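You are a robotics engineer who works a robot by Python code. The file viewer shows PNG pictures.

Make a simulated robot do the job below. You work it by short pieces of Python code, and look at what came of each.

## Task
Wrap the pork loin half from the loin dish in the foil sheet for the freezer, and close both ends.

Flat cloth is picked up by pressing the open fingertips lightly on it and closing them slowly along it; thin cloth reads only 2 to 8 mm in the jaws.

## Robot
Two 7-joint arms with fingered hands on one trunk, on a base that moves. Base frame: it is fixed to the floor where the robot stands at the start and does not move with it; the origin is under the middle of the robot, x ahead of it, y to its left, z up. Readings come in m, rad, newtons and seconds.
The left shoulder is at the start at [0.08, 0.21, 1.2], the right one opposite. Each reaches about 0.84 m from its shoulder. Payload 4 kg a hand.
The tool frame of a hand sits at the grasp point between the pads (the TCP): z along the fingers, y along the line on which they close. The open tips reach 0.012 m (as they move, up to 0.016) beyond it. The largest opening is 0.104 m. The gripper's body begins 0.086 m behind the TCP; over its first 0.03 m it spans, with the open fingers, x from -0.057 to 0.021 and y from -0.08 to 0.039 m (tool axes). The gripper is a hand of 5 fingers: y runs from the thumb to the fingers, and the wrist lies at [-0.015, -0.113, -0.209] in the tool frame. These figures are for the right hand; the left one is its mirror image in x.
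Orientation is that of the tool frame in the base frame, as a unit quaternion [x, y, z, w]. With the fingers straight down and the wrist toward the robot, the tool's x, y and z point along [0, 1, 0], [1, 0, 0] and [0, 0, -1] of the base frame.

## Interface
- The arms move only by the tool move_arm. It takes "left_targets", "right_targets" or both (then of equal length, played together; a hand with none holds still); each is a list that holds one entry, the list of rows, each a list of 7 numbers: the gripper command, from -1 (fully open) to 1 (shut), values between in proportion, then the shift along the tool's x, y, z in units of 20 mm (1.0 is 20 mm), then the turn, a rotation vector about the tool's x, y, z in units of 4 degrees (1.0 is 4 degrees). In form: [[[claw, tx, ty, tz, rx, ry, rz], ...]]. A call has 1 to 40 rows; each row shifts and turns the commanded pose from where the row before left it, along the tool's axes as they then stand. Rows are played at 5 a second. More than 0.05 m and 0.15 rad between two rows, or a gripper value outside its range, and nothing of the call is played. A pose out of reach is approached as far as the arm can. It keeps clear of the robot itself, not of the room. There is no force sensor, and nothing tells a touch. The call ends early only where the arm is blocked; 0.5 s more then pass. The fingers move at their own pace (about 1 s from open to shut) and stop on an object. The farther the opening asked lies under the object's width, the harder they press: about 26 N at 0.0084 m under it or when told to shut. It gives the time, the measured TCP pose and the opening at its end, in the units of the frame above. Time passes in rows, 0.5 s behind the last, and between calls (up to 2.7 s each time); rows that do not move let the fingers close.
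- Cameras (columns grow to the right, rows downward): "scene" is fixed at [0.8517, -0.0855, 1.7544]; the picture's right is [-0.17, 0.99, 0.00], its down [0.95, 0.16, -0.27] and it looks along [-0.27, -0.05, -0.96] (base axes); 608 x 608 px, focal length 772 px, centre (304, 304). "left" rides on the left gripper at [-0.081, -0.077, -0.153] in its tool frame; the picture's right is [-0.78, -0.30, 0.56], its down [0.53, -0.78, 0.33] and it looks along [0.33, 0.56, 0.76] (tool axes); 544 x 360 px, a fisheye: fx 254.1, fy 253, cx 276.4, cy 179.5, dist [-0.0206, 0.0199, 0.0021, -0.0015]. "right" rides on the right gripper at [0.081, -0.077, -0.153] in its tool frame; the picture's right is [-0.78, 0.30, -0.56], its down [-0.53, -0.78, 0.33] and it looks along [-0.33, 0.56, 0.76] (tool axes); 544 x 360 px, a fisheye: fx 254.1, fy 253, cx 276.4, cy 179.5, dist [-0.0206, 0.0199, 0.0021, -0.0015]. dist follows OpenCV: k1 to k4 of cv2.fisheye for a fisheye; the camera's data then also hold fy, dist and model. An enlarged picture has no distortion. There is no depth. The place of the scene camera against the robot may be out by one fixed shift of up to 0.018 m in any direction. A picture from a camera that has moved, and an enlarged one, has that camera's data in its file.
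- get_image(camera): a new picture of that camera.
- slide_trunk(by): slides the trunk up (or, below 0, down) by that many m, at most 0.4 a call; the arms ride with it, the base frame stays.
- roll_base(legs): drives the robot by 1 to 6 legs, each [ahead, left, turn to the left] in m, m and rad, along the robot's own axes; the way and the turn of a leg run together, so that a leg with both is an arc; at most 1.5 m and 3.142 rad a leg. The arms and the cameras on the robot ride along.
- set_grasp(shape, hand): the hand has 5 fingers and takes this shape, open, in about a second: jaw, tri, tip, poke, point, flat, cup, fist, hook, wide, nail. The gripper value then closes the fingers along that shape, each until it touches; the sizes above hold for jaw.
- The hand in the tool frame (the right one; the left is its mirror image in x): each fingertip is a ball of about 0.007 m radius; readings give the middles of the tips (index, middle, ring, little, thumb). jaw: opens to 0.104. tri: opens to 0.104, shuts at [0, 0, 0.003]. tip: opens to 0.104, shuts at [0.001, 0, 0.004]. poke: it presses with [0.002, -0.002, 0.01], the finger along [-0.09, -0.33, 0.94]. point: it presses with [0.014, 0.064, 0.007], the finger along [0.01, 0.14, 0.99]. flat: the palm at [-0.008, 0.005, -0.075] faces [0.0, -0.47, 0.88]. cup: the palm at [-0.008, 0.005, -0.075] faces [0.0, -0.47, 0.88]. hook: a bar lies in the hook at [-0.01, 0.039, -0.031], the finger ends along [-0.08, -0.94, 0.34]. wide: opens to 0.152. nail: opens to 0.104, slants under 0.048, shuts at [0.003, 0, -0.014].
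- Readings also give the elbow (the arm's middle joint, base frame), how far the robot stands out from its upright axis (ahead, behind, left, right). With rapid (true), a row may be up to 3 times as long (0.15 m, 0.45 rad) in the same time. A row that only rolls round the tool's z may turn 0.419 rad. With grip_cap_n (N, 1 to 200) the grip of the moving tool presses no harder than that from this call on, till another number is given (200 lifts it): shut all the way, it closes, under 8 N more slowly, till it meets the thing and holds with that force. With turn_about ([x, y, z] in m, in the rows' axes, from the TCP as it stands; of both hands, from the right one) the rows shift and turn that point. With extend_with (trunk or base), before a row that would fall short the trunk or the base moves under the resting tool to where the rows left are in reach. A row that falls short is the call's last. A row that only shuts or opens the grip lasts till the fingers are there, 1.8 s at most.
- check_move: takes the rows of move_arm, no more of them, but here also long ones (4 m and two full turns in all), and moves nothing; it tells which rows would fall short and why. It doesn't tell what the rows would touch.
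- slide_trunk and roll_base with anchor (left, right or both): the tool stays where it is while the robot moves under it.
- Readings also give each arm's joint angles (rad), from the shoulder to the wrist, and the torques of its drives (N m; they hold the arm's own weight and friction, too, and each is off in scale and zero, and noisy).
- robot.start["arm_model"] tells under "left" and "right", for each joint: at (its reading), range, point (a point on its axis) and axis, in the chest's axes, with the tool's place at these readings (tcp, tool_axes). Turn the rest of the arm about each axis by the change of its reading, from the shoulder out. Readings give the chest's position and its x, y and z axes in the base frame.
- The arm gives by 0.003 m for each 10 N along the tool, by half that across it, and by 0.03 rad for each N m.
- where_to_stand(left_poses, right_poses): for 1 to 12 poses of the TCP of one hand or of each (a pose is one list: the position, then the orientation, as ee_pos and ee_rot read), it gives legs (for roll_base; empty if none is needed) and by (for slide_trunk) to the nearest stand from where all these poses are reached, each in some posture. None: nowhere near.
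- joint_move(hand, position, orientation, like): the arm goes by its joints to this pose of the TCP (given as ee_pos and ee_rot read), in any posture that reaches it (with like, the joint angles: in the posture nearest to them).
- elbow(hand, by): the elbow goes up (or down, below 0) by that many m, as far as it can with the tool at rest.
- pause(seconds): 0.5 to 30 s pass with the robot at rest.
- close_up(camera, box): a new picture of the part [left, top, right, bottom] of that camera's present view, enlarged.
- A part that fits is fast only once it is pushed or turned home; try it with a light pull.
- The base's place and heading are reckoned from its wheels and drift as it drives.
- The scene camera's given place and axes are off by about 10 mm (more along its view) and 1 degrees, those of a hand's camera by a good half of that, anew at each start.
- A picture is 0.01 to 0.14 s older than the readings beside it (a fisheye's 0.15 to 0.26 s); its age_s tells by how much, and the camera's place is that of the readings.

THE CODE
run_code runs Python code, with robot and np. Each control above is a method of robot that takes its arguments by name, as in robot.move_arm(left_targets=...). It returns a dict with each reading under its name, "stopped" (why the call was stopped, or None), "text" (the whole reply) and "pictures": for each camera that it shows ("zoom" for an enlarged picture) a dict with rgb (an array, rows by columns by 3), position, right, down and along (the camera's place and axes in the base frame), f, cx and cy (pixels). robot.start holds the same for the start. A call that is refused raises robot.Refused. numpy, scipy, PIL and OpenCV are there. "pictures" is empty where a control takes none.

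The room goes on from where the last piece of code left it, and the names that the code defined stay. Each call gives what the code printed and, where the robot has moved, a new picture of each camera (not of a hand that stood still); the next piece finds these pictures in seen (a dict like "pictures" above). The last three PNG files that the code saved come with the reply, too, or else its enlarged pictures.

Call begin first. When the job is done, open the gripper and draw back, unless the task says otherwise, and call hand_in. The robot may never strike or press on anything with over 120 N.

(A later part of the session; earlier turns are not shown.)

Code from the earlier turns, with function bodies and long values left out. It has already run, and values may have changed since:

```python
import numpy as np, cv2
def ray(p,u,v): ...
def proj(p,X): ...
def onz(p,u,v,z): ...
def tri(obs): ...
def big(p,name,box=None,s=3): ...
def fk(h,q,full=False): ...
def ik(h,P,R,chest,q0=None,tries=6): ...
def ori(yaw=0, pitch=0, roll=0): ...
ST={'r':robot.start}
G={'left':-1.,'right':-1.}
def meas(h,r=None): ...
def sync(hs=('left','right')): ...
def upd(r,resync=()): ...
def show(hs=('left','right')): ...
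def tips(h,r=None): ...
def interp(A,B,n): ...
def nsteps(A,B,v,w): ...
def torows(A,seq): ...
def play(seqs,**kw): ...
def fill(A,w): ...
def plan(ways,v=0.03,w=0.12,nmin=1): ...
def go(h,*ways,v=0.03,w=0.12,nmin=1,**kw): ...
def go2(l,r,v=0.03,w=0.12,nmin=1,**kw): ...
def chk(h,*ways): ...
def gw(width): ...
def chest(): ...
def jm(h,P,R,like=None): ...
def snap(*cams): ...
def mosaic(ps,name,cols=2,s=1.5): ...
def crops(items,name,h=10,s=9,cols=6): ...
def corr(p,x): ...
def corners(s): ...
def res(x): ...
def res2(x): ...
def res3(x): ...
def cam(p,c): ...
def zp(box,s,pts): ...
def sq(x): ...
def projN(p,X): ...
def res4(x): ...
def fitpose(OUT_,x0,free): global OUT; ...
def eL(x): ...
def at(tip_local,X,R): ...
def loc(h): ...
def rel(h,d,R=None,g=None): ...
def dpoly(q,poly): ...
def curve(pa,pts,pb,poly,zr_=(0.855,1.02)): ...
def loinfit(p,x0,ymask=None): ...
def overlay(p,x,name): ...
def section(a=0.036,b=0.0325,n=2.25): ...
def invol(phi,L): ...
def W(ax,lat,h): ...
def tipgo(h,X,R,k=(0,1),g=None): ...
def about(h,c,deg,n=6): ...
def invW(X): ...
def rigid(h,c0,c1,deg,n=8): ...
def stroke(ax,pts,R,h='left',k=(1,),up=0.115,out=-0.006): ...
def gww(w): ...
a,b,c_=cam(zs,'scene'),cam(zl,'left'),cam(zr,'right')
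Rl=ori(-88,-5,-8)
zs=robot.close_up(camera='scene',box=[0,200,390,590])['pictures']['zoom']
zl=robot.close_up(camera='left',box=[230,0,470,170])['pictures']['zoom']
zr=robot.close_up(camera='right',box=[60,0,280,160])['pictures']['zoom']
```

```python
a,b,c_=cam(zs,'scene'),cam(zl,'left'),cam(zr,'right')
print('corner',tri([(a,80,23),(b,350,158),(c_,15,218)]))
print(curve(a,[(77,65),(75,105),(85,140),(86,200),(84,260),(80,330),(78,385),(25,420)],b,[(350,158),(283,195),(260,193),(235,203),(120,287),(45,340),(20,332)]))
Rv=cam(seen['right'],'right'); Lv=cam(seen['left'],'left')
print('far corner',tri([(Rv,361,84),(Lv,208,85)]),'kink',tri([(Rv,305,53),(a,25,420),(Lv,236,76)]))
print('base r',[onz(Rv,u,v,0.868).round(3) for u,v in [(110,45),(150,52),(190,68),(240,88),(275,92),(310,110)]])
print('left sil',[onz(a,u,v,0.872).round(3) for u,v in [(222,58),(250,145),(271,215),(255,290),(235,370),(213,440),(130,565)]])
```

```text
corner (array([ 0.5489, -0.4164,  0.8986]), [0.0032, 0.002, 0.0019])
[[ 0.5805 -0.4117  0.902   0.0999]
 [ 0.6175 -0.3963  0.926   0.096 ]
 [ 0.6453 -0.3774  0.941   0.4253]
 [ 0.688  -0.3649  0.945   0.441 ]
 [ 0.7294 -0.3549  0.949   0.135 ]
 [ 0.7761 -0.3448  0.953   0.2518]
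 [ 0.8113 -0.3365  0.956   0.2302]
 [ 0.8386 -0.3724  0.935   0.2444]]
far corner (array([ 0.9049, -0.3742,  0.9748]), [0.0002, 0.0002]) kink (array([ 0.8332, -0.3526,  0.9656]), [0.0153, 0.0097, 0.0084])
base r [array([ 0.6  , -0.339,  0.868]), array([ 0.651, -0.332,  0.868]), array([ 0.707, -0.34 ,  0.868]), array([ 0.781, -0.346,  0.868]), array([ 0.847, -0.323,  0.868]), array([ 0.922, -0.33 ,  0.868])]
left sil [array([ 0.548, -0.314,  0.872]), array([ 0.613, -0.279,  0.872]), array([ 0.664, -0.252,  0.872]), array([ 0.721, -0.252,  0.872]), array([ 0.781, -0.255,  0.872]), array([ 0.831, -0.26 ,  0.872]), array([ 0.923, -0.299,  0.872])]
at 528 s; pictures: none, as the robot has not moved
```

```python
Rl=ori(-85,0,-6); Rr_=ori(92,0,8)
print((loc('right')-loc('right')[1])@Rr_.T)
go2([tipgo('left',[.705,-0.21,0.92],Rl,k=(1,))],[tipgo('right',[.592,-0.455,0.91],Rr_,k=(1,))],v=0.025)
go2([tipgo('left',[.705,-0.249,0.888],Rl,k=(1,))],[tipgo('right',[.592,-0.44,0.876],Rr_,k=(1,))],v=0.008)
go('right',*[tipgo('right',p,Rr_,k=(1,)) for p in [(.592,-0.404,0.877),(.592,-0.394,0.902),(.592,-0.372,0.925),(.592,-0.340,0.934)]],v=0.006)
print(tips('right')); show()
z=robot.close_up(camera='right',box=[150,0,400,200])
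```

```text
[[-0.0209 -0.0131  0.0061]
 [ 0.      0.      0.    ]
 [ 0.0219 -0.0085  0.0017]
 [ 0.0469 -0.0292  0.0108]
 [-0.0461 -0.0511  0.0355]]
[[ 0.5709 -0.3516  0.9385]
 [ 0.5923 -0.3389  0.9327]
 [ 0.6142 -0.3475  0.9344]
 [ 0.6392 -0.3682  0.9435]
 [ 0.5462 -0.3898  0.9684]]
left P [ 0.6815 -0.1438  0.8725] err [-1.1604 -0.1539  1.7279] rot [-0.1 -0.   0.1] w 0.0 q [ 0.68  1.38 -1.8   1.5   1.96 -0.91 -0.85] elb [0.53 0.2  1.15]
right P [ 0.5817 -0.445   0.9159] err [ 0.0071  1.1244 -1.0835] rot [-0.1  0.1 -0.2] w 0.0001 q [ 1.32  1.05 -1.42  1.76  1.73 -1.66 -1.09] elb [ 0.36 -0.67  1.05]
at 537 s; pictures: scene, right, left, 564_zoom.png
```

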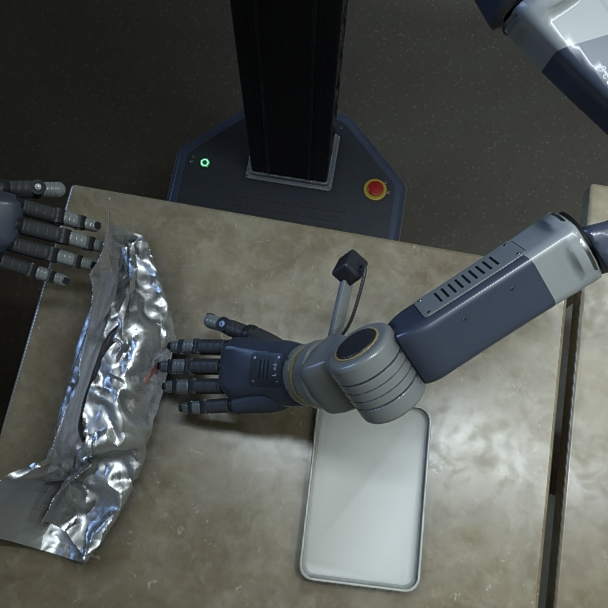

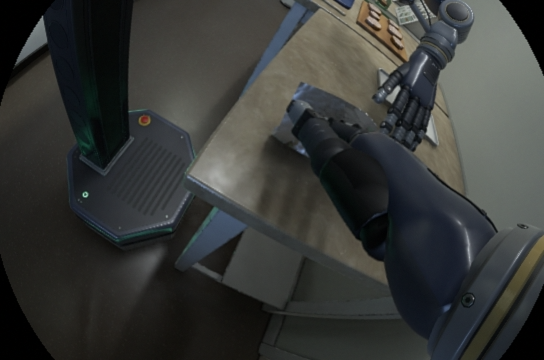

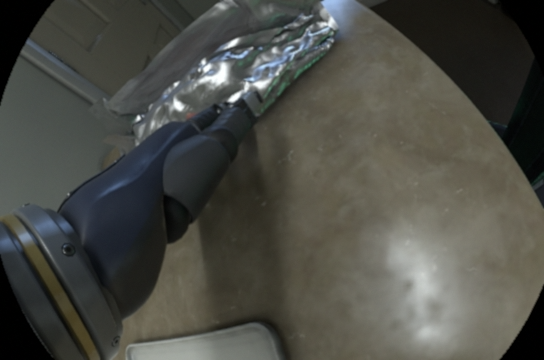

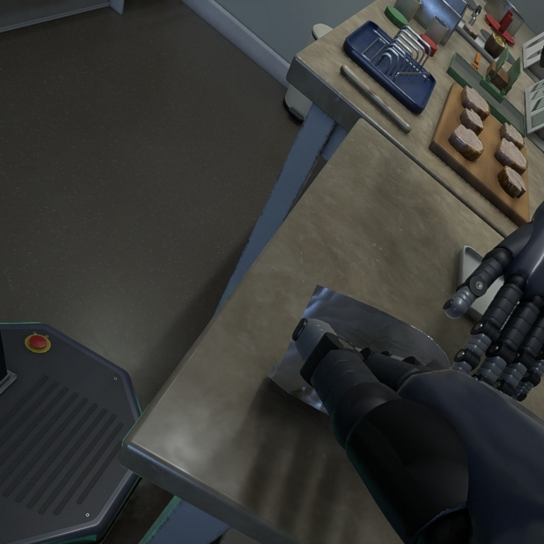

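```python
go('right',*[tipgo('right',p,Rr_,k=(1,)) for p in [(.592,-0.312,0.932),(.592,-0.290,0.917)]],v=0.006)
s1=snap('scene')['scene']
go('right',*[tipgo('right',p,Rr_,k=(1,)) for p in [(.592,-0.277,0.895),(.592,-0.273,0.872)]],v=0.006)
print(tips('right')); show()
big(s1,'m.png',(0,180,300,600),1.6)
z=robot.close_up(camera='left',box=[90,0,370,200])
```

```text
[[ 0.5712 -0.2836  0.8781]
 [ 0.5918 -0.2704  0.8732]
 [ 0.6149 -0.2777  0.8758]
 [ 0.639  -0.301   0.883 ]
 [ 0.546  -0.3225  0.9078]]
left P [ 0.6815 -0.1436  0.8723] err [-1.1604  0.0461  1.5279] rot [-0.1 -0.   0.1] w 0.0 q [ 0.68  1.38 -1.8   1.49  1.96 -0.91 -0.86] elb [0.53 0.2  1.15]
right P [ 0.5812 -0.3774  0.8549] err [-0.4929  1.7244 -0.0835] rot [ 0.3  0.2 -0.4] w 0.0001 q [ 1.23  0.9  -1.58  1.76  1.54 -1.48 -1.04] elb [ 0.37 -0.64  1.01]
at 543 s; pictures: scene, right, m.png
```

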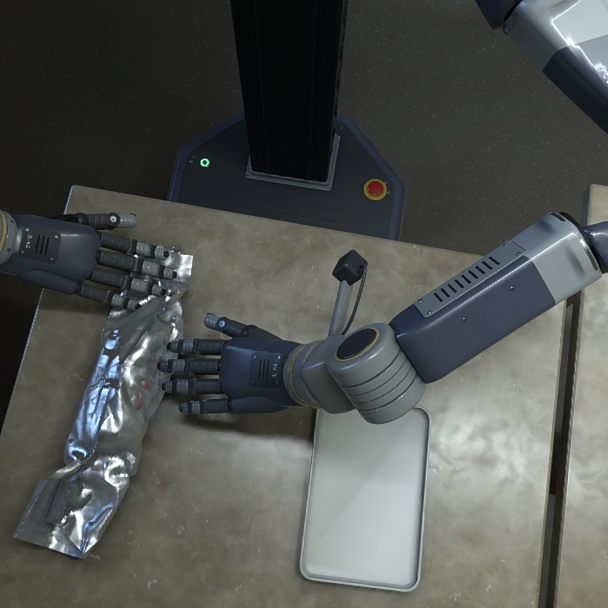

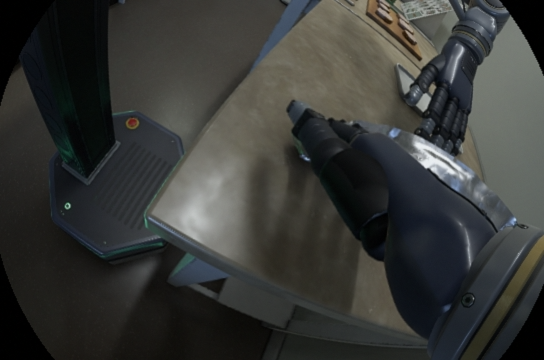

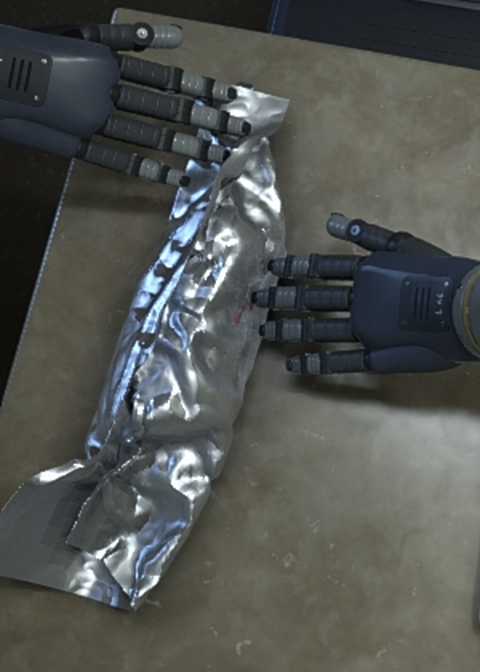

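```python
r=go('right',rel('right',[0,0,-0.007]),v=0.003); print(tips('right')[:,2],r['right_joint torques'])
go('left',rel('left',[0,0.03,0.01]),v=0.01)
go('left',([.74,-0.08,0.96],ori(-78,12)),v=0.025)
zs=robot.close_up(camera='scene',box=[50,220,250,420])['pictures']['zoom']
zs2=robot.close_up(camera='scene',box=[0,380,200,580])['pictures']['zoom']
zl=robot.close_up(camera='left',box=[230,0,430,150])['pictures']['zoom']
```

```text
[0.8718 0.8671 0.8679 0.8768 0.9016] [-0.32, 7.85, 3.11, 1.38, 0.33, -0.26, 0.1]
at 548 s; pictures: scene, right, left, 575_zoom.png, 576_zoom.png, 577_zoom.png
```

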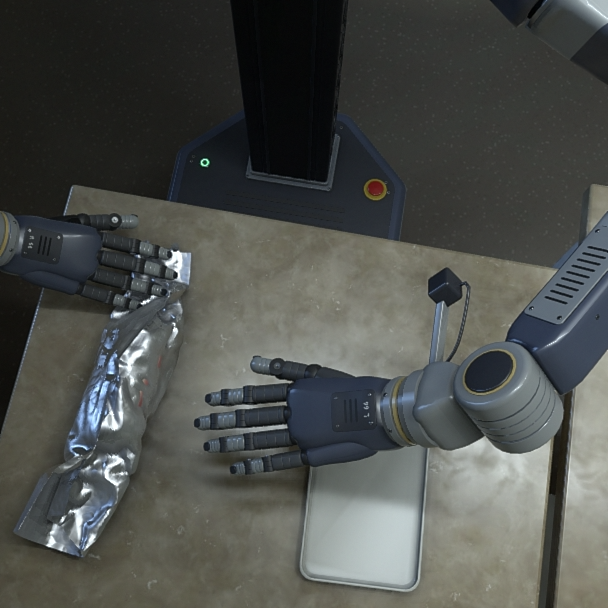

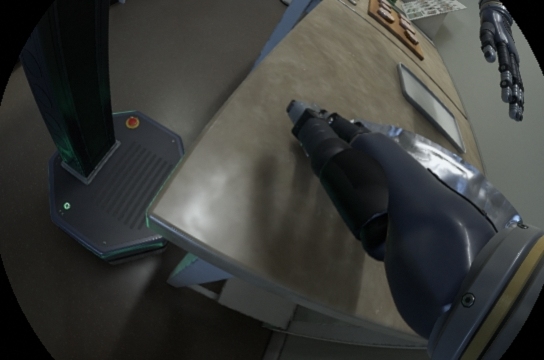

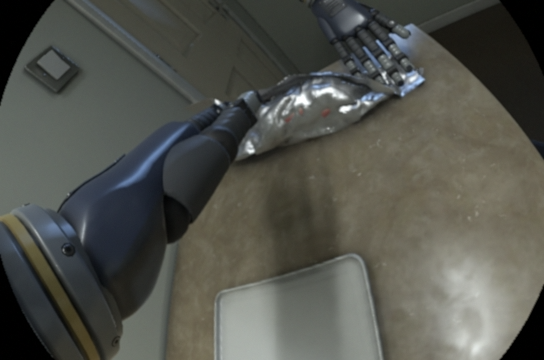

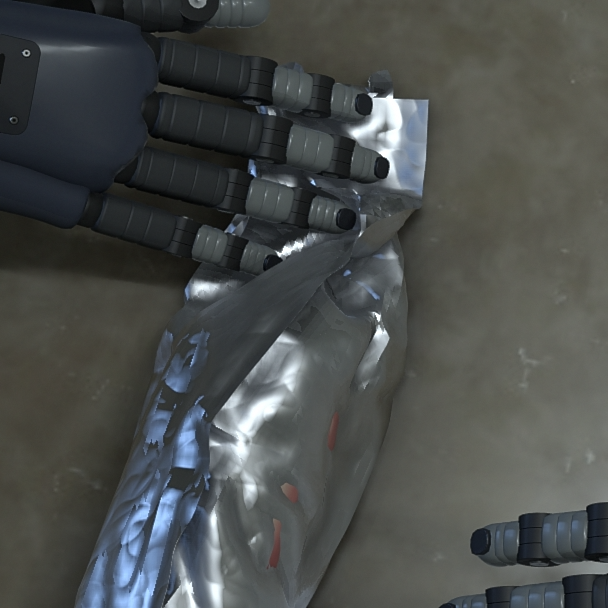

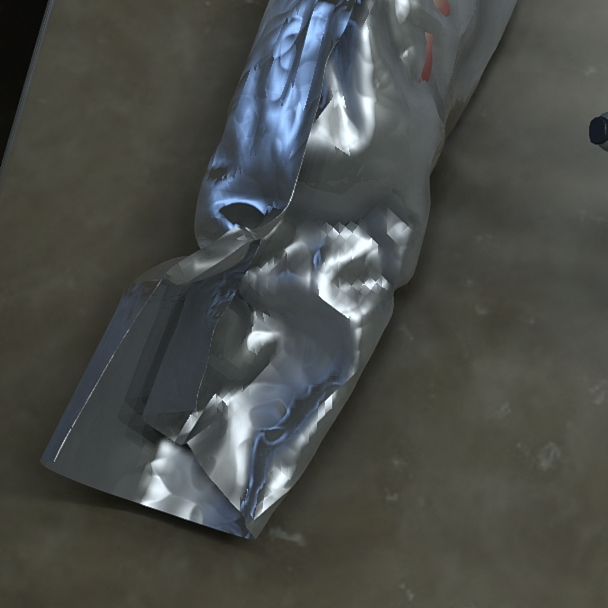

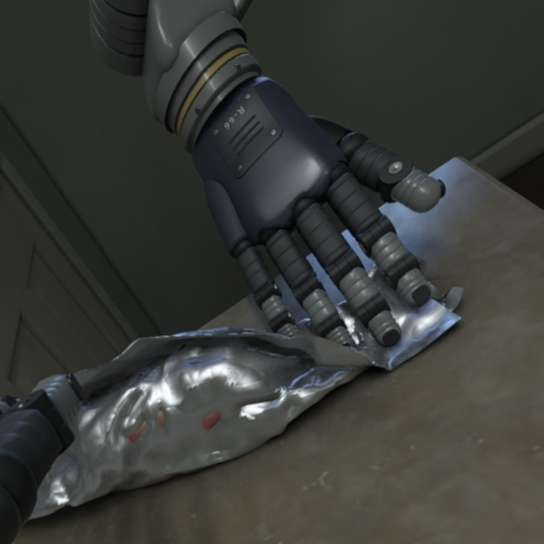

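```python
go('right',rel('right',[0,-0.012,0.018]),v=0.006)
go('right',tipgo('right',[.592,-0.305,0.8665],Rr_,k=(1,)),v=0.005)
go('right',rel('right',[0,-0.01,0.02]),rel('right',[0,-0.08,0.07]),v=0.01)
s1=robot.close_up(camera='scene',box=[50,220,250,420])
Rl=ori(-98,0,-8)
go2([tipgo('left',[.585,-0.25,0.95],Rl,k=(1,))],[([.76,-0.54,0.95],ori(62,5,5))],v=0.025)
s1=robot.close_up(camera='scene',box=[50,220,250,420])
```

```text
at 557 s; pictures: scene, right, left, 582_zoom.png, 584_zoom.png
```

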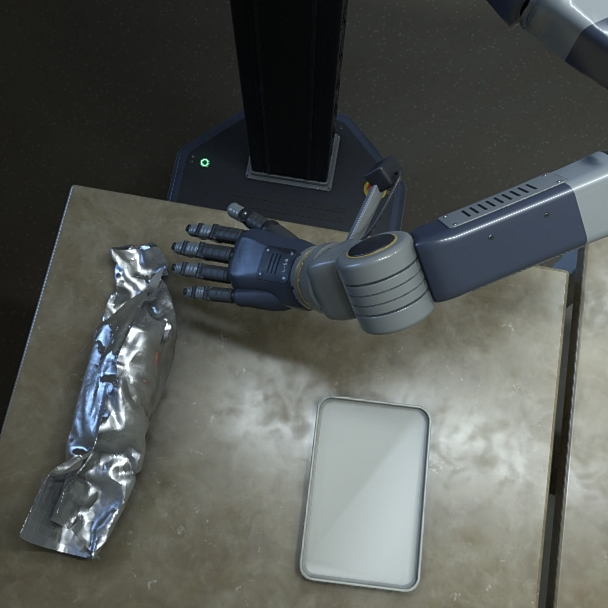

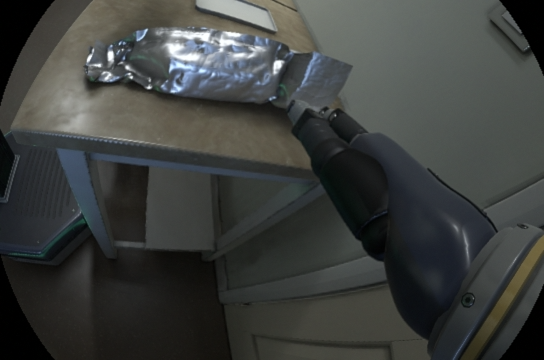

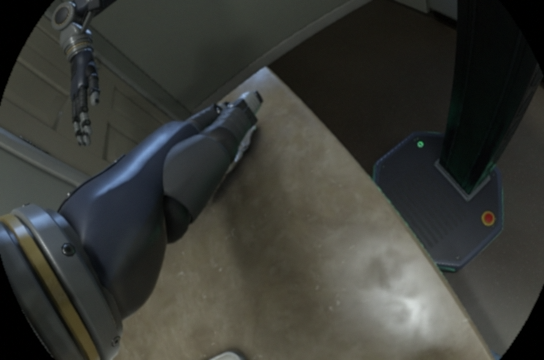

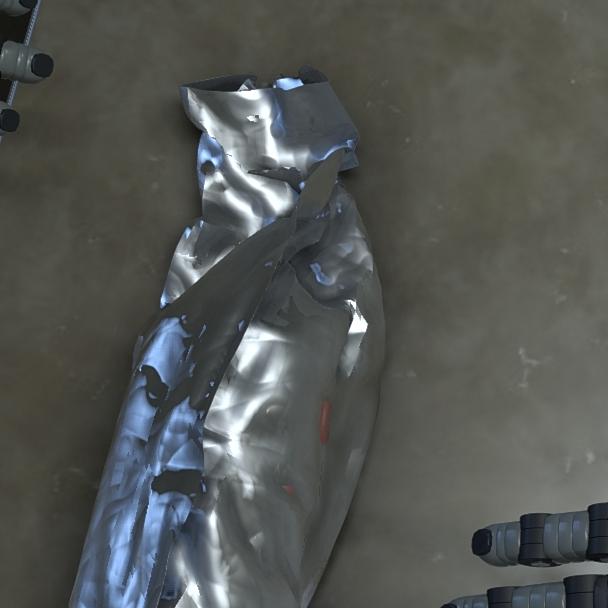

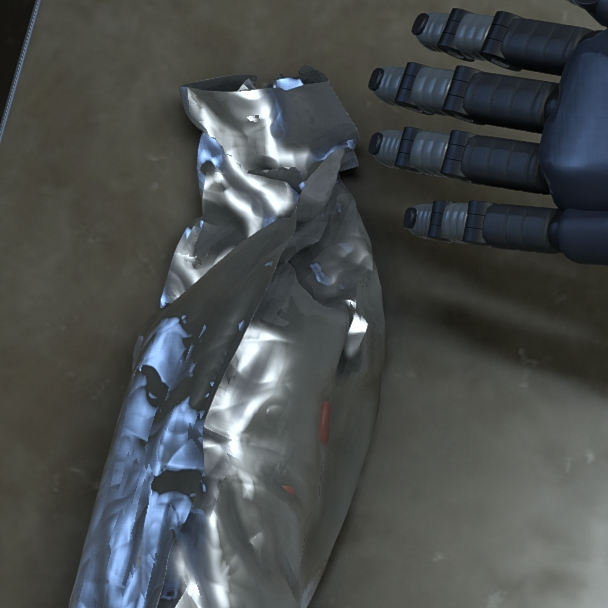

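```python
go('left',tipgo('left',[.580,-0.312,0.91],Rl,k=(1,)),v=0.015)
r=go('left',tipgo('left',[.580,-0.312,0.8655],Rl,k=(1,)),v=0.006); print(tips('left'),r['left_joint torques'])
zs=robot.close_up(camera='scene',box=[0,410,170,580])['pictures']['zoom']
zr=robot.close_up(camera='right',box=[250,20,370,140])['pictures']['zoom']
```

```text
[[ 0.5595 -0.3001  0.8769]
 [ 0.5788 -0.3124  0.8697]
 [ 0.6036 -0.3072  0.8712]
 [ 0.6298 -0.2892  0.8809]
 [ 0.5399 -0.2565  0.9039]] [0.19, 9.13, 4.07, 2.66, 0.39, 0.14, -0.03]
at 561 s; pictures: scene, left, 588_zoom.png, 589_zoom.png
```

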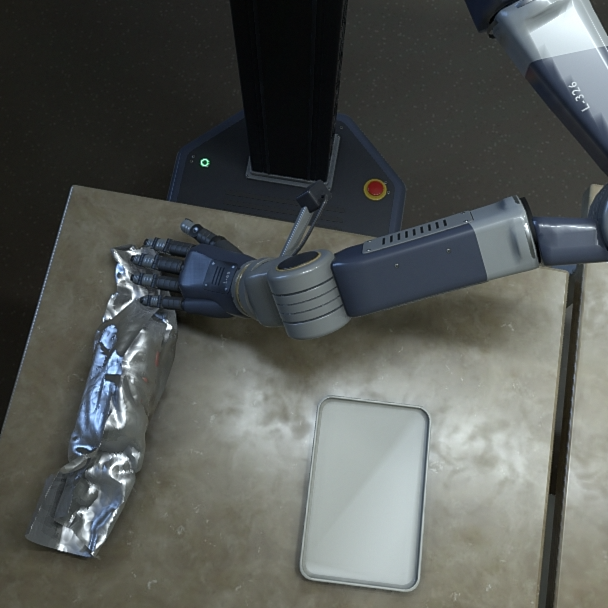

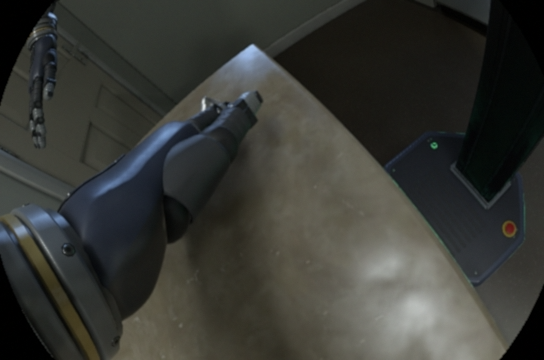

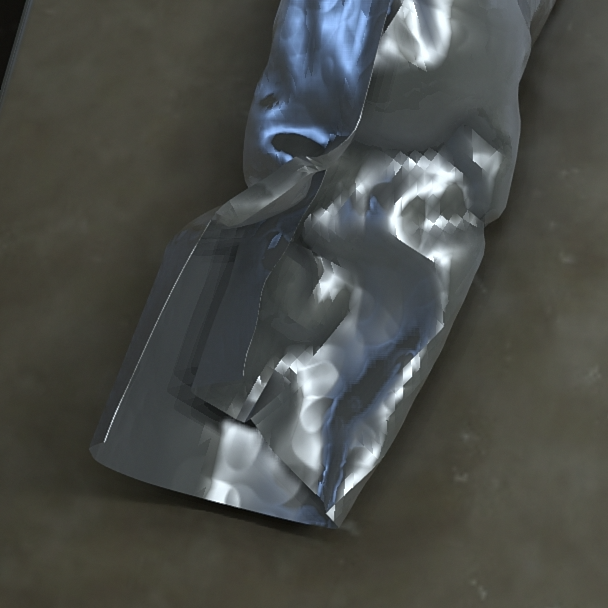

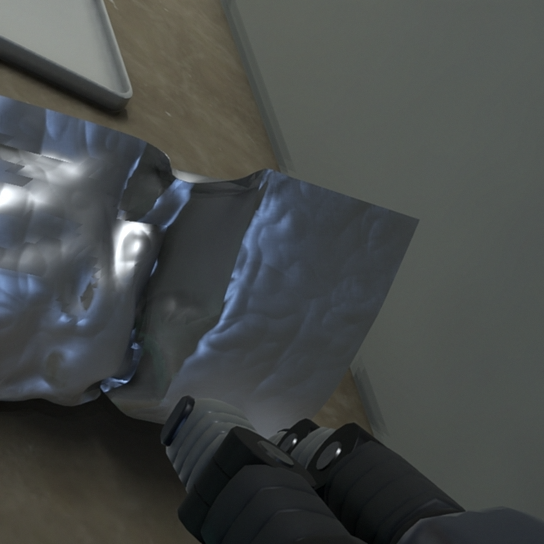

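```python
a,c_=cam(zs,'scene'),cam(zr,'right')
print('corner',tri([(a,104,443),(c_,419,219)]),'kink',tri([(a,215,212),(c_,268,169)]),'neck',tri([(a,355,130),(c_,165,160)]))
print('base',onz(c_,105,400,0.865),onz(c_,260,435,0.865),onz(a,335,527,0.865),onz(a,485,240,0.865))
Rr_=ori(66,0,12)
print((loc('right')-loc('right')[1])@Rr_.T)
path=[(.872,-0.375,0.945),(.872,-0.340,0.945),(.872,-0.310,0.938),(.872,-0.283,0.917),(.872,-0.268,0.892),(.872,-0.265,0.872)]
chk('right',*[tipgo('right',p,Rr_,k=(1,)) for p in path])
```

```text
corner (array([ 0.8934, -0.3228,  0.9968]), [0.0005, 0.0005]) kink (array([ 0.8332, -0.3136,  0.9841]), [0.0021, 0.0021]) neck (array([ 0.8083, -0.2889,  0.9606]), [0.006, 0.006])
base [ 0.8415 -0.3072  0.865 ] [ 0.9339 -0.2981  0.865 ] [ 0.9171 -0.2904  0.865 ] [ 0.8261 -0.2635  0.865 ]
[[-0.0218  0.0005  0.0135]
 [ 0.      0.      0.    ]
 [ 0.0183 -0.016   0.0035]
 [ 0.0315 -0.0463  0.0103]
 [-0.0599 -0.0261  0.0415]]
every row is in reach
right fingertips at the last pose, as now bent (base frame): [[0.849, -0.263, 0.885], [0.871, -0.264, 0.871], [0.89, -0.28, 0.874], [0.903, -0.31, 0.882], [0.811, -0.29, 0.912]]
at 561 s; pictures: scene
```

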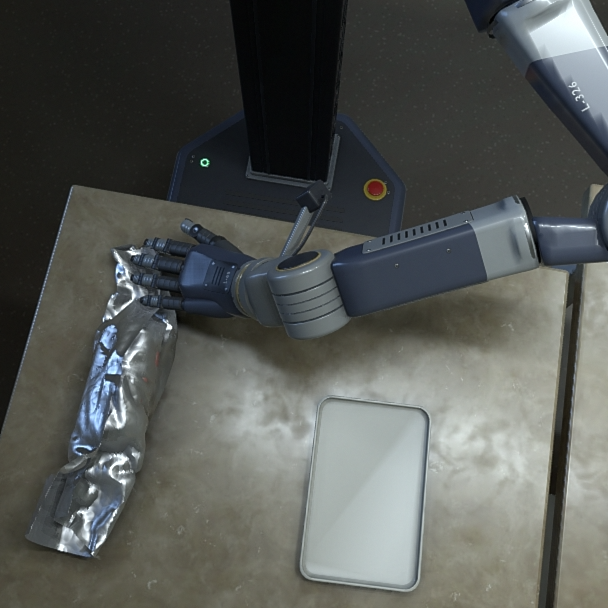

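```python
Rr_=ori(72,0,14)
print((loc('right')-loc('right')[1])@Rr_.T)
path=[(.872,-0.385,0.968),(.872,-0.335,0.968),(.872,-0.300,0.962),(.873,-0.270,0.945),(.875,-0.250,0.920)]
chk('right',*[tipgo('right',p,Rr_,k=(1,)) for p in path+[(.877,-0.24,0.87)]])
go('right',tipgo('right',path[0],Rr_,k=(1,)),v=0.02)
go('right',*[tipgo('right',p,Rr_,k=(1,)) for p in path[1:]],v=0.007); show(['right'])
z=robot.close_up(camera='scene',box=[20,330,280,590])
```

```text
[[-0.0213 -0.0019  0.0142]
 [ 0.      0.      0.    ]
 [ 0.02   -0.0141  0.0027]
 [ 0.0365 -0.0429  0.0087]
 [-0.0555 -0.0327  0.043 ]]
every row is in reach
right fingertips at the last pose, as now bent (base frame): [[0.855, -0.24, 0.883], [0.877, -0.239, 0.869], [0.897, -0.253, 0.871], [0.913, -0.281, 0.878], [0.821, -0.271, 0.912]]
right P [ 0.8272 -0.3432  0.9053] err [-1.7295  1.6034 -1.9334] rot [-0.3  0.1 -0. ] w 0.0962 q [ 0.44  1.27 -1.22  0.71  1.78 -1.42 -1.01] elb [ 0.56 -0.56  1.1 ]
at 569 s; pictures: scene, right, 596_zoom.png
```

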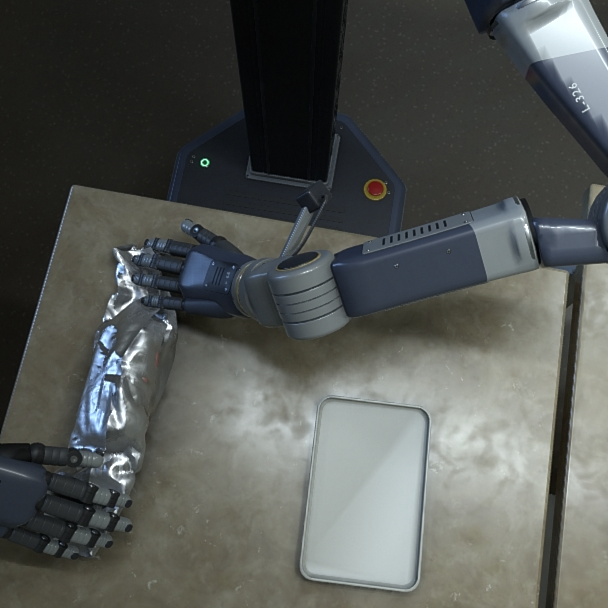

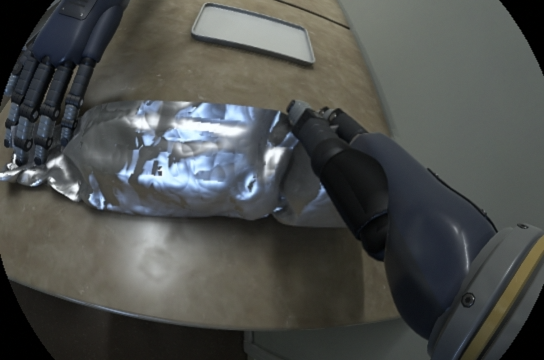

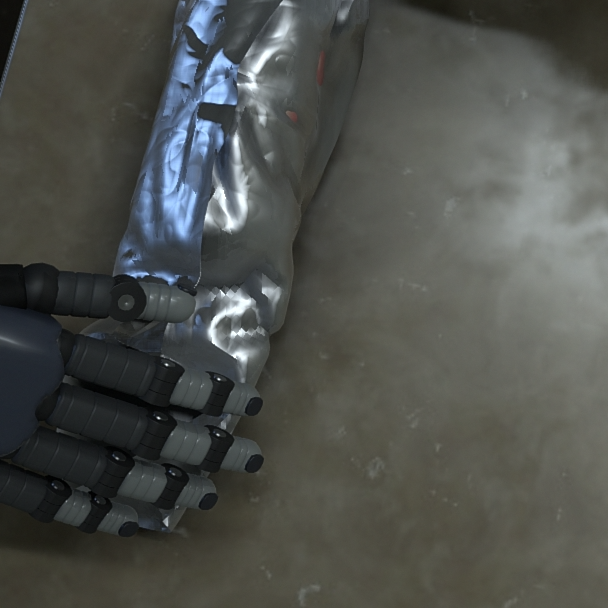

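```python
go('right',tipgo('right',(.876,-0.255,0.89),Rr_,k=(1,)),tipgo('right',(.876,-0.258,0.872),Rr_,k=(1,)),v=0.006)
z=robot.close_up(camera='scene',box=[20,330,280,590])
go('right',tipgo('right',(.876,-0.258,0.905),Rr_,k=(1,)),tipgo('right',(.876,-0.29,0.93),Rr_,k=(1,)),v=0.008)
z=robot.close_up(camera='scene',box=[20,330,280,590])
```

```text
at 574 s; pictures: scene, right, 599_zoom.png, 601_zoom.png
```

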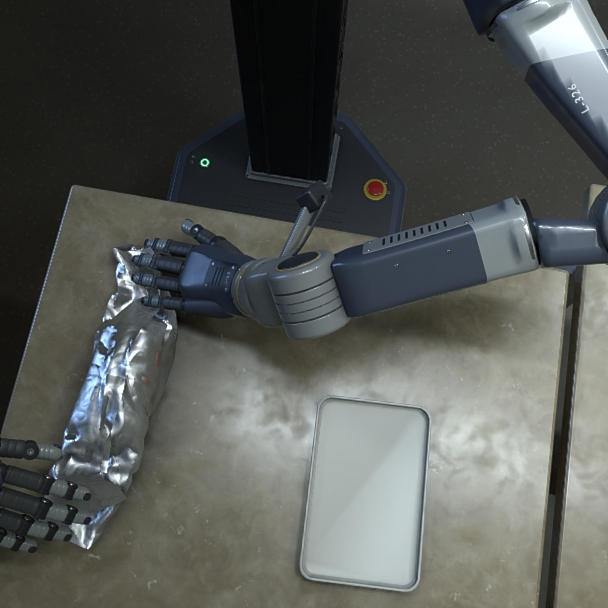

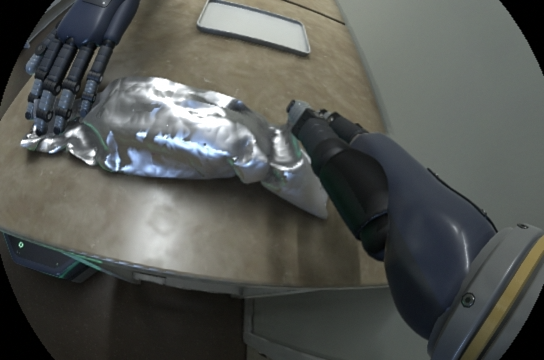

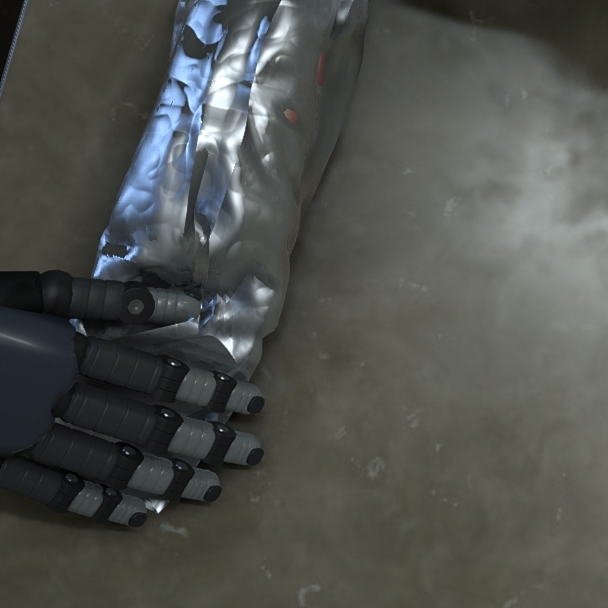

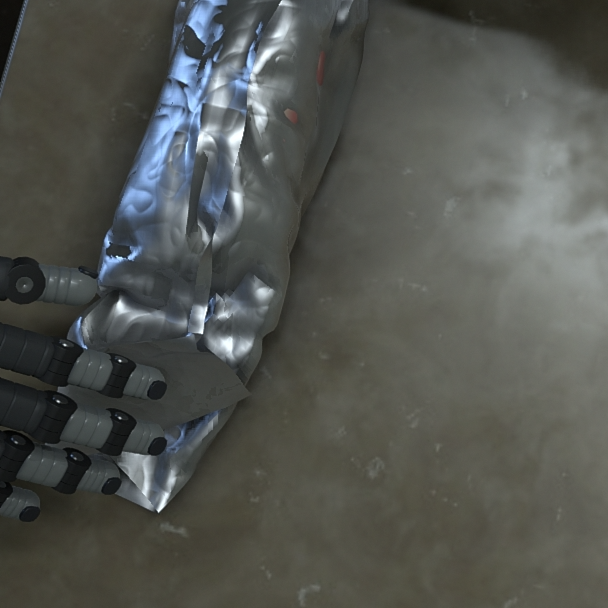

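```python
go('right',tipgo('right',(.868,-0.292,0.90),Rr_,k=(1,)),tipgo('right',(.868,-0.290,0.866),Rr_,k=(1,)),v=0.006); print(tips('right')[:,2],ST['r']['right_joint torques'])
z=robot.close_up(camera='scene',box=[0,330,260,590])
go('right',rel('right',[0,0,0.035]),v=0.008)
go('right',tipgo('right',(.872,-0.325,0.905),Rr_,k=(1,)),tipgo('right',(.872,-0.325,0.866),Rr_,k=(1,)),v=0.007); print(tips('right')[:,2],ST['r']['right_joint torques'])
go('right',rel('right',[0,0,0.04]),v=0.008)
go('right',([.78,-0.53,0.97],ori(58,5,5)),v=0.025)
zs=robot.close_up(camera='scene',box=[0,330,260,590])['pictures']['zoom']
zr=robot.close_up(camera='right',box=[60,0,340,170])['pictures']['zoom']
```

```text
[0.8783 0.8682 0.8661 0.8727 0.9061] [0.49, 14.81, 3.06, 1.18, 0.49, 0.05, 0.1]
[0.8758 0.8662 0.8673 0.8713 0.9047] [0.08, 14.84, 2.38, 0.95, 0.34, -0.03, 0.14]
at 585 s; pictures: scene, right, 604_zoom.png, 609_zoom.png, 610_zoom.png
```

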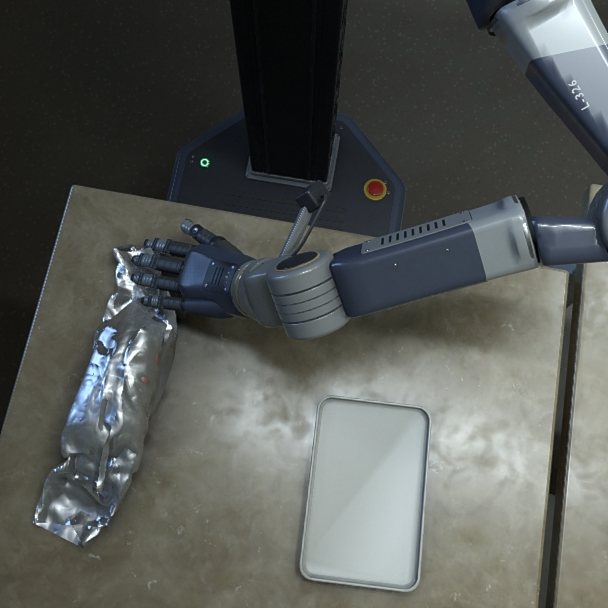

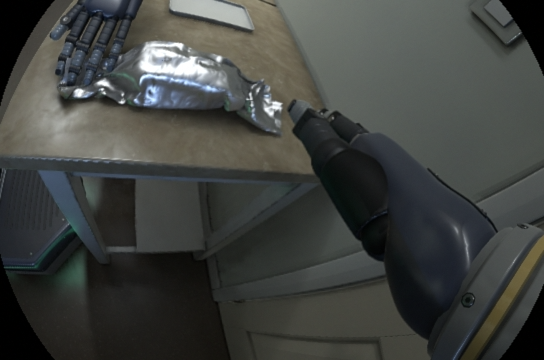

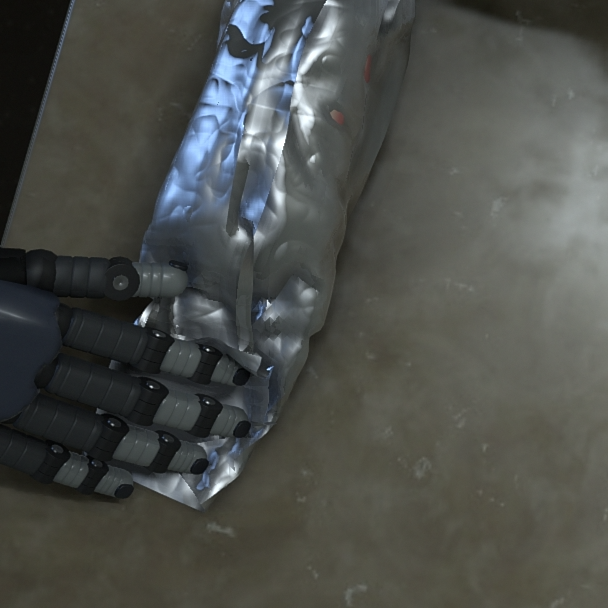

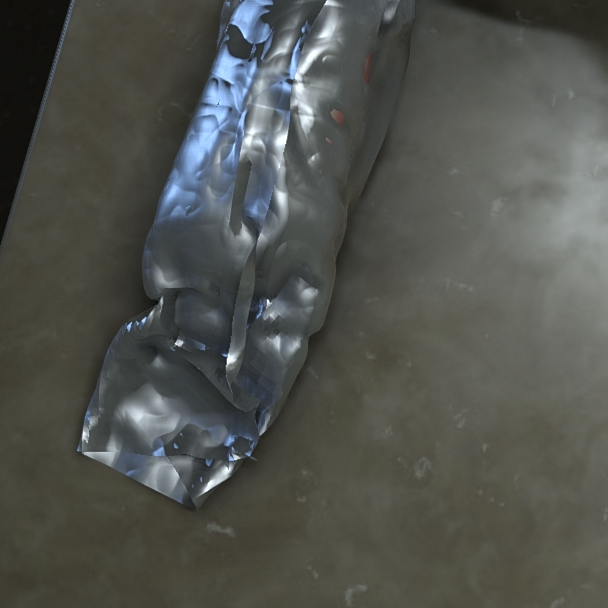

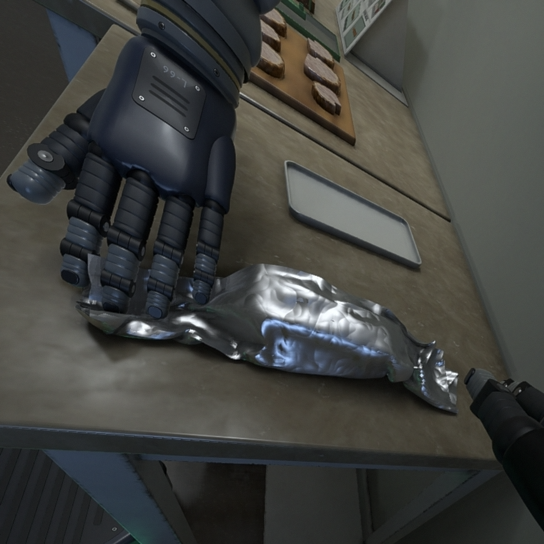

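```python
go('left',rel('left',[0,0.006,0.02]),v=0.004)
z=robot.close_up(camera='right',box=[20,20,140,140])
go('left',rel('left',[0,0.03,0.04]),v=0.008)
r=upd(robot.set_grasp(shape='jaw',hand='left')); G['left']=-1
go('left',([.80,-0.12,0.945],ori(-66,25),gw(0.04)),v=0.025); show()
zs=robot.close_up(camera='scene',box=[0,220,340,560])['pictures']['zoom']
zl=robot.close_up(camera='left',box=[260,10,480,190])['pictures']['zoom']
```

```text
left P [ 0.7996 -0.1202  0.9454] err [-0.4 -0.2  0.4] rot [ 0.1  0.1 -0.2] w 0.0396 q [ 0.85  1.22 -1.54  1.37  2.1  -0.75 -1.05] elb [0.48 0.23 1.1 ]
right P [ 0.7778 -0.5315  0.9681] err [-2.2 -1.5 -1.9] rot [-0.5  0.  -0.1] w 0.0 q [ 1.04  1.25 -1.16  1.13  1.76 -1.44 -0.98] elb [ 0.44 -0.67  1.1 ]
at 592 s; pictures: scene, left, 613_zoom.png, 617_zoom.png, 618_zoom.png
```

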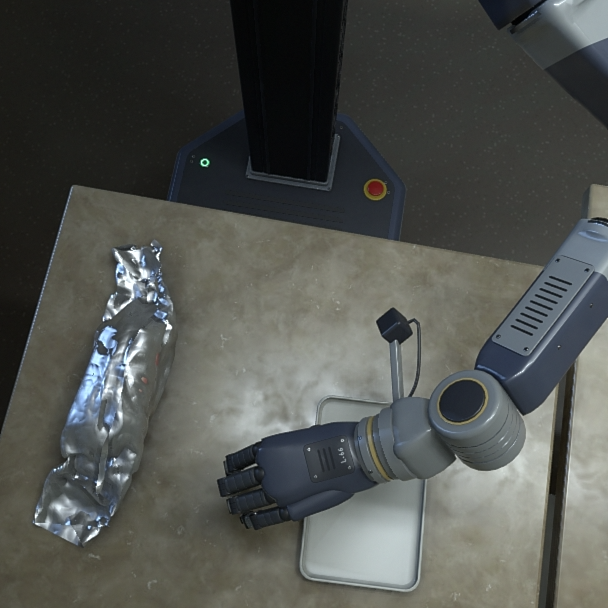

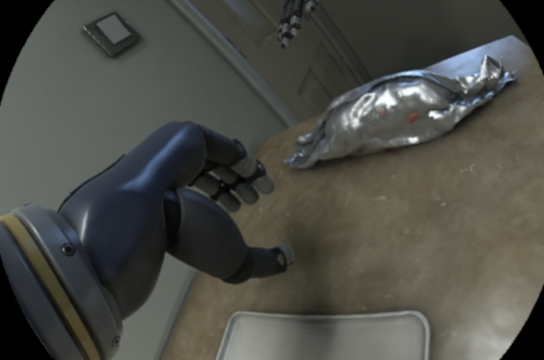

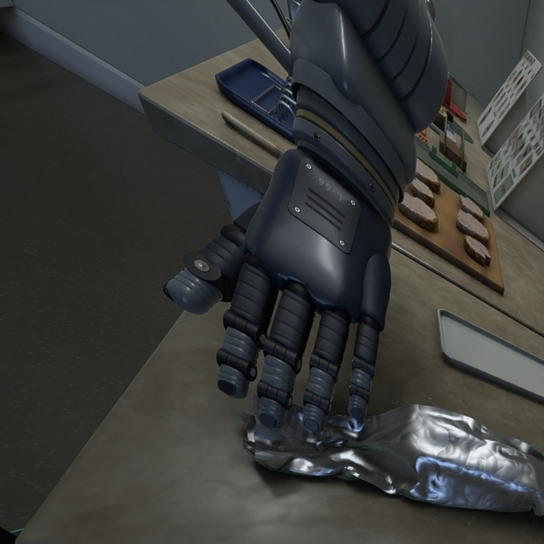

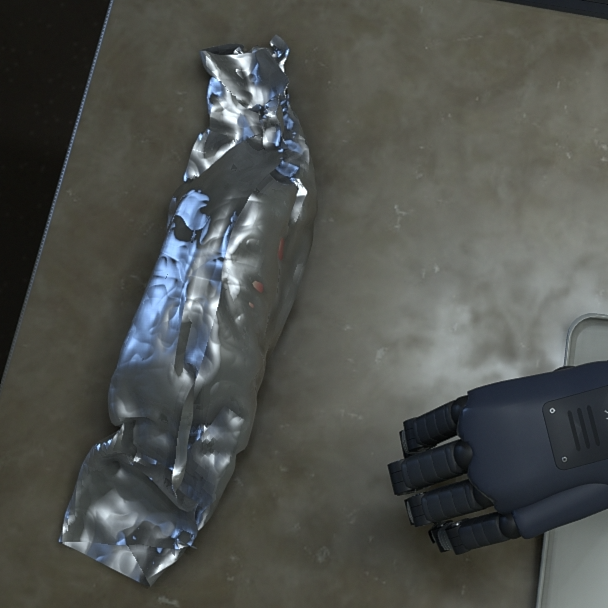

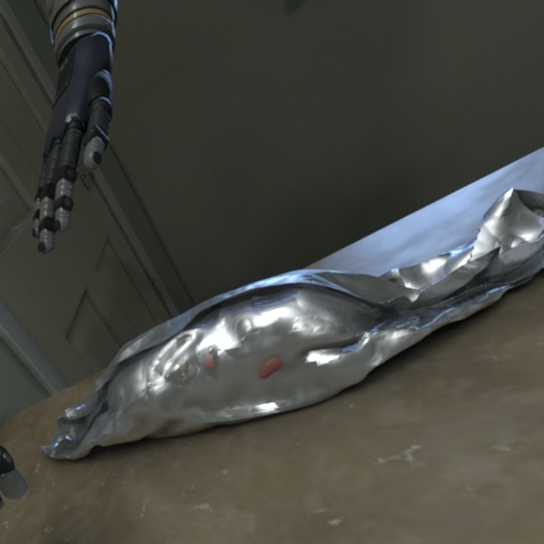

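```python
a,b=cam(zs,'scene'),cam(zl,'left')
print('red',tri([(a,282,248),(b,271,367)]),tri([(a,259,287),(b,211,363)]))
print(curve(a,[(270,175),(250,197),(232,225),(221,265),(215,320),(200,365),(193,420),(182,475)],b,[(395,305),(360,295),(330,283),(290,281),(250,288),(210,305),(185,327),(140,350),(115,368),(95,410)]))
print('right sil',[onz(a,u,v,0.89).round(3) for u,v in [(208,100),(186,170),(166,220),(150,280),(125,345),(109,395),(90,450),(60,540)]])
print('left sil',[onz(a,u,v,0.872).round(3) for u,v in [(288,60),(300,130),(316,200),(298,300),(265,375),(248,445),(200,535),(150,585)]])
```

```text
red (array([ 0.6945, -0.262 ,  0.8862]), [0.0011, 0.0011]) (array([ 0.7234, -0.2674,  0.9026]), [0.0011, 0.0011])
[[ 0.6518 -0.2754  0.905   0.1772]
 [ 0.6709 -0.281   0.921   0.3933]
 [ 0.6909 -0.2866  0.927   0.0505]
 [ 0.7163 -0.2876  0.928   0.55  ]
 [ 0.7491 -0.2846  0.925   0.153 ]
 [ 0.7765 -0.2883  0.922   0.4386]
 [ 0.8082 -0.2895  0.905   0.0545]
 [ 0.841  -0.2941  0.884  12.6464]]
right sil [array([ 0.606, -0.329,  0.89 ]), array([ 0.654, -0.333,  0.89 ]), array([ 0.688, -0.338,  0.89 ]), array([ 0.727, -0.339,  0.89 ]), array([ 0.77 , -0.345,  0.89 ]), array([ 0.801, -0.348,  0.89 ]), array([ 0.835, -0.351,  0.89 ]), array([ 0.89 , -0.356,  0.89 ])]
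left sil [array([ 0.565, -0.288,  0.872]), array([ 0.611, -0.27 ,  0.872]), array([ 0.656, -0.25 ,  0.872]), array([ 0.723, -0.248,  0.872]), array([ 0.773, -0.259,  0.872]), array([ 0.817, -0.261,  0.872]), array([ 0.874, -0.278,  0.872]), array([ 0.908, -0.302,  0.872])]
at 592 s; pictures: none, as the robot has not moved
```

```python
FR={'c':np.array([.735,-.2995,.8605]),'psi':-4.0}
r=upd(robot.set_grasp(shape='flat',hand='left')); G['left']=-1
Rl=ori(-88,8,-6); Rr_=ori(84,6,5)
go2([tipgo('left',W(0.005,0.09,0.07),Rl,k=(1,))],[tipgo('right',W(0.02,-0.08,0.07),Rr_,k=(1,))],v=0.025)
go2([tipgo('left',W(0.005,0.046,0.022),Rl,k=(1,))],[tipgo('right',W(0.02,-0.055,0.036),Rr_,k=(1,))],v=0.008)
wp=[(-0.040,0.036),(-0.038,0.048),(-0.030,0.059),(-0.016,0.065),(0.0,0.066),(0.014,0.065)]
for y,h in wp:
    r=go('right',tipgo('right',W(0.02,y,h),Rr_,k=(1,)),v=0.004); print(y,h,invW(tips('right')[1]),np.round(r['right_joint torques'],1))
z=robot.close_up(camera='scene',box=[0,220,340,560])
```

```text
-0.04 0.036 [ 0.02   -0.0392  0.0346] [ 0.1 12.   4.5  1.6  1.   0.   0.1]
-0.038 0.048 [ 0.0186 -0.0374  0.0462] [ 0.3 12.7  4.9  1.4  0.9  0.   0.1]
-0.03 0.059 [ 0.0214 -0.0308  0.0589] [-0.2 13.1  4.9  1.3  1.   0.1  0.1]
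-0.016 0.065 [ 0.0203 -0.0157  0.0653] [-0.3 12.2  4.7  0.9  0.9  0.2  0.1]
0.0 0.066 [0.0208 0.0016 0.066 ] [-0.5 13.   4.9  0.9  0.9  0.2  0.1]
0.014 0.065 [0.02   0.0146 0.0641] [-0.  11.5  4.4  1.   0.4  0.1  0.1]
at 607 s; pictures: scene, right, left, 629_zoom.png
```

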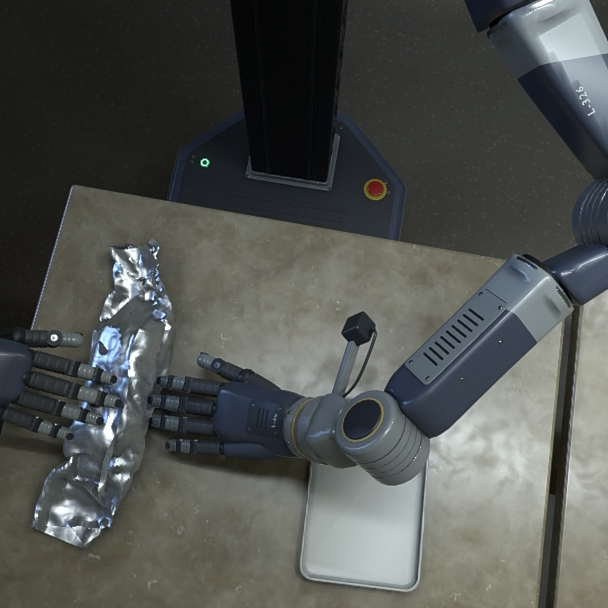

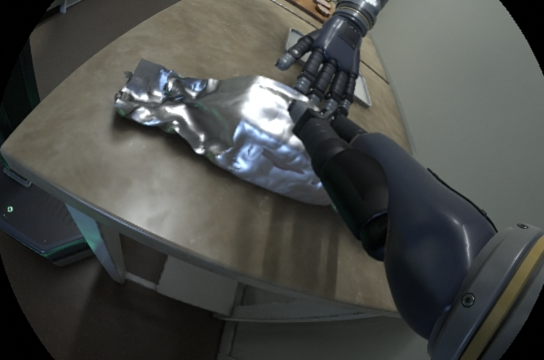

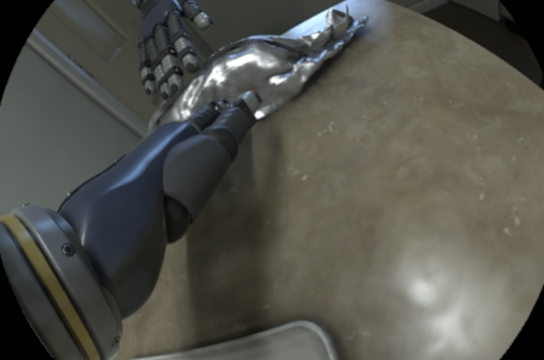

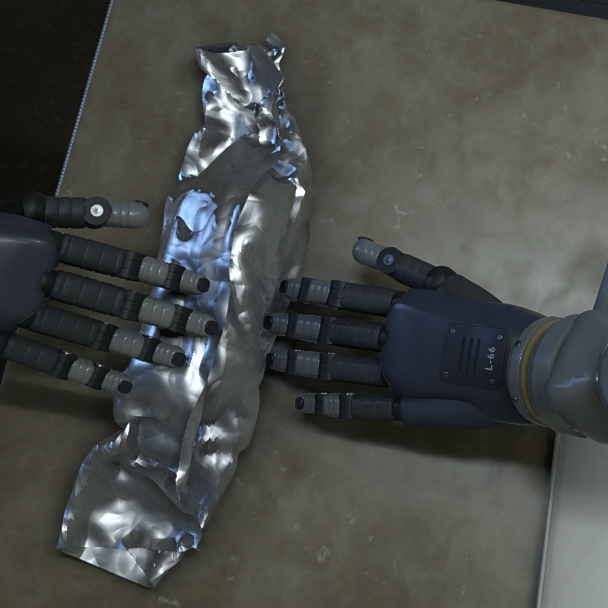

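```python
go('right',tipgo('right',W(0.02,0.020,0.060),Rr_,k=(1,)),tipgo('right',W(0.02,0.026,0.056),Rr_,k=(1,)),v=0.003)
go('right',rel('right',[0,0.002,0.025]),v=0.008)
go2([tipgo('left',W(0.0,0.06,0.024),Rl,k=(1,)),tipgo('left',W(-0.02,0.06,0.024),Rl,k=(1,)),tipgo('left',W(-0.02,0.046,0.024),Rl,k=(1,))],
    [tipgo('right',W(-0.03,-0.03,0.10),Rr_,k=(1,)),tipgo('right',W(-0.03,-0.06,0.06),Rr_,k=(1,)),tipgo('right',W(-0.03,-0.055,0.036),Rr_,k=(1,))],v=0.012)
wp=[(-0.037,0.036),(-0.035,0.047),(-0.028,0.056),(-0.015,0.062),(0.0,0.063),(0.013,0.062),(0.022,0.058)]
for y,h in wp:
    r=go('right',tipgo('right',W(-0.03,y,h),Rr_,k=(1,)),v=0.004); print(y,h,invW(tips('right')[1]),np.round(r['right_joint torques'],1))
go('right',rel('right',[0,0.002,0.025]),v=0.008)
go('right',([.76,-0.50,0.98],ori(62,5,5)),v=0.025)
zs=robot.close_up(camera='scene',box=[0,220,340,560])['pictures']['zoom']
zl=robot.close_up(camera='left',box=[140,0,380,150])['pictures']['zoom']
```

```text
-0.037 0.036 [-0.0313 -0.0384  0.0335] [-0.7 10.   4.6  1.6  1.2  0.4  0.1]
-0.035 0.047 [-0.0313 -0.038   0.045 ] [-0.7 11.3  4.8  1.5  1.   0.1  0.1]
-0.028 0.056 [-0.0297 -0.0296  0.0576] [-0.3 11.1  4.4  1.1  0.9  0.2  0.1]
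-0.015 0.062 [-0.03   -0.0161  0.0591] [-0.5 11.1  4.2  1.3  0.9  0.2  0.2]
0.0 0.063 [-0.0297  0.0023  0.0699] [-0.2 11.2  4.6  1.4  0.8  0.3  0.1]
0.013 0.062 [-0.0298  0.0119  0.0612] [-0.6  9.6  3.5  1.4  0.4  0.   0.1]
0.022 0.058 [-0.031   0.0203  0.0588] [-0.8  9.8  3.4  0.7  0.3  0.1  0.1]
at 627 s; pictures: scene, right, left, 643_zoom.png, 644_zoom.png
```

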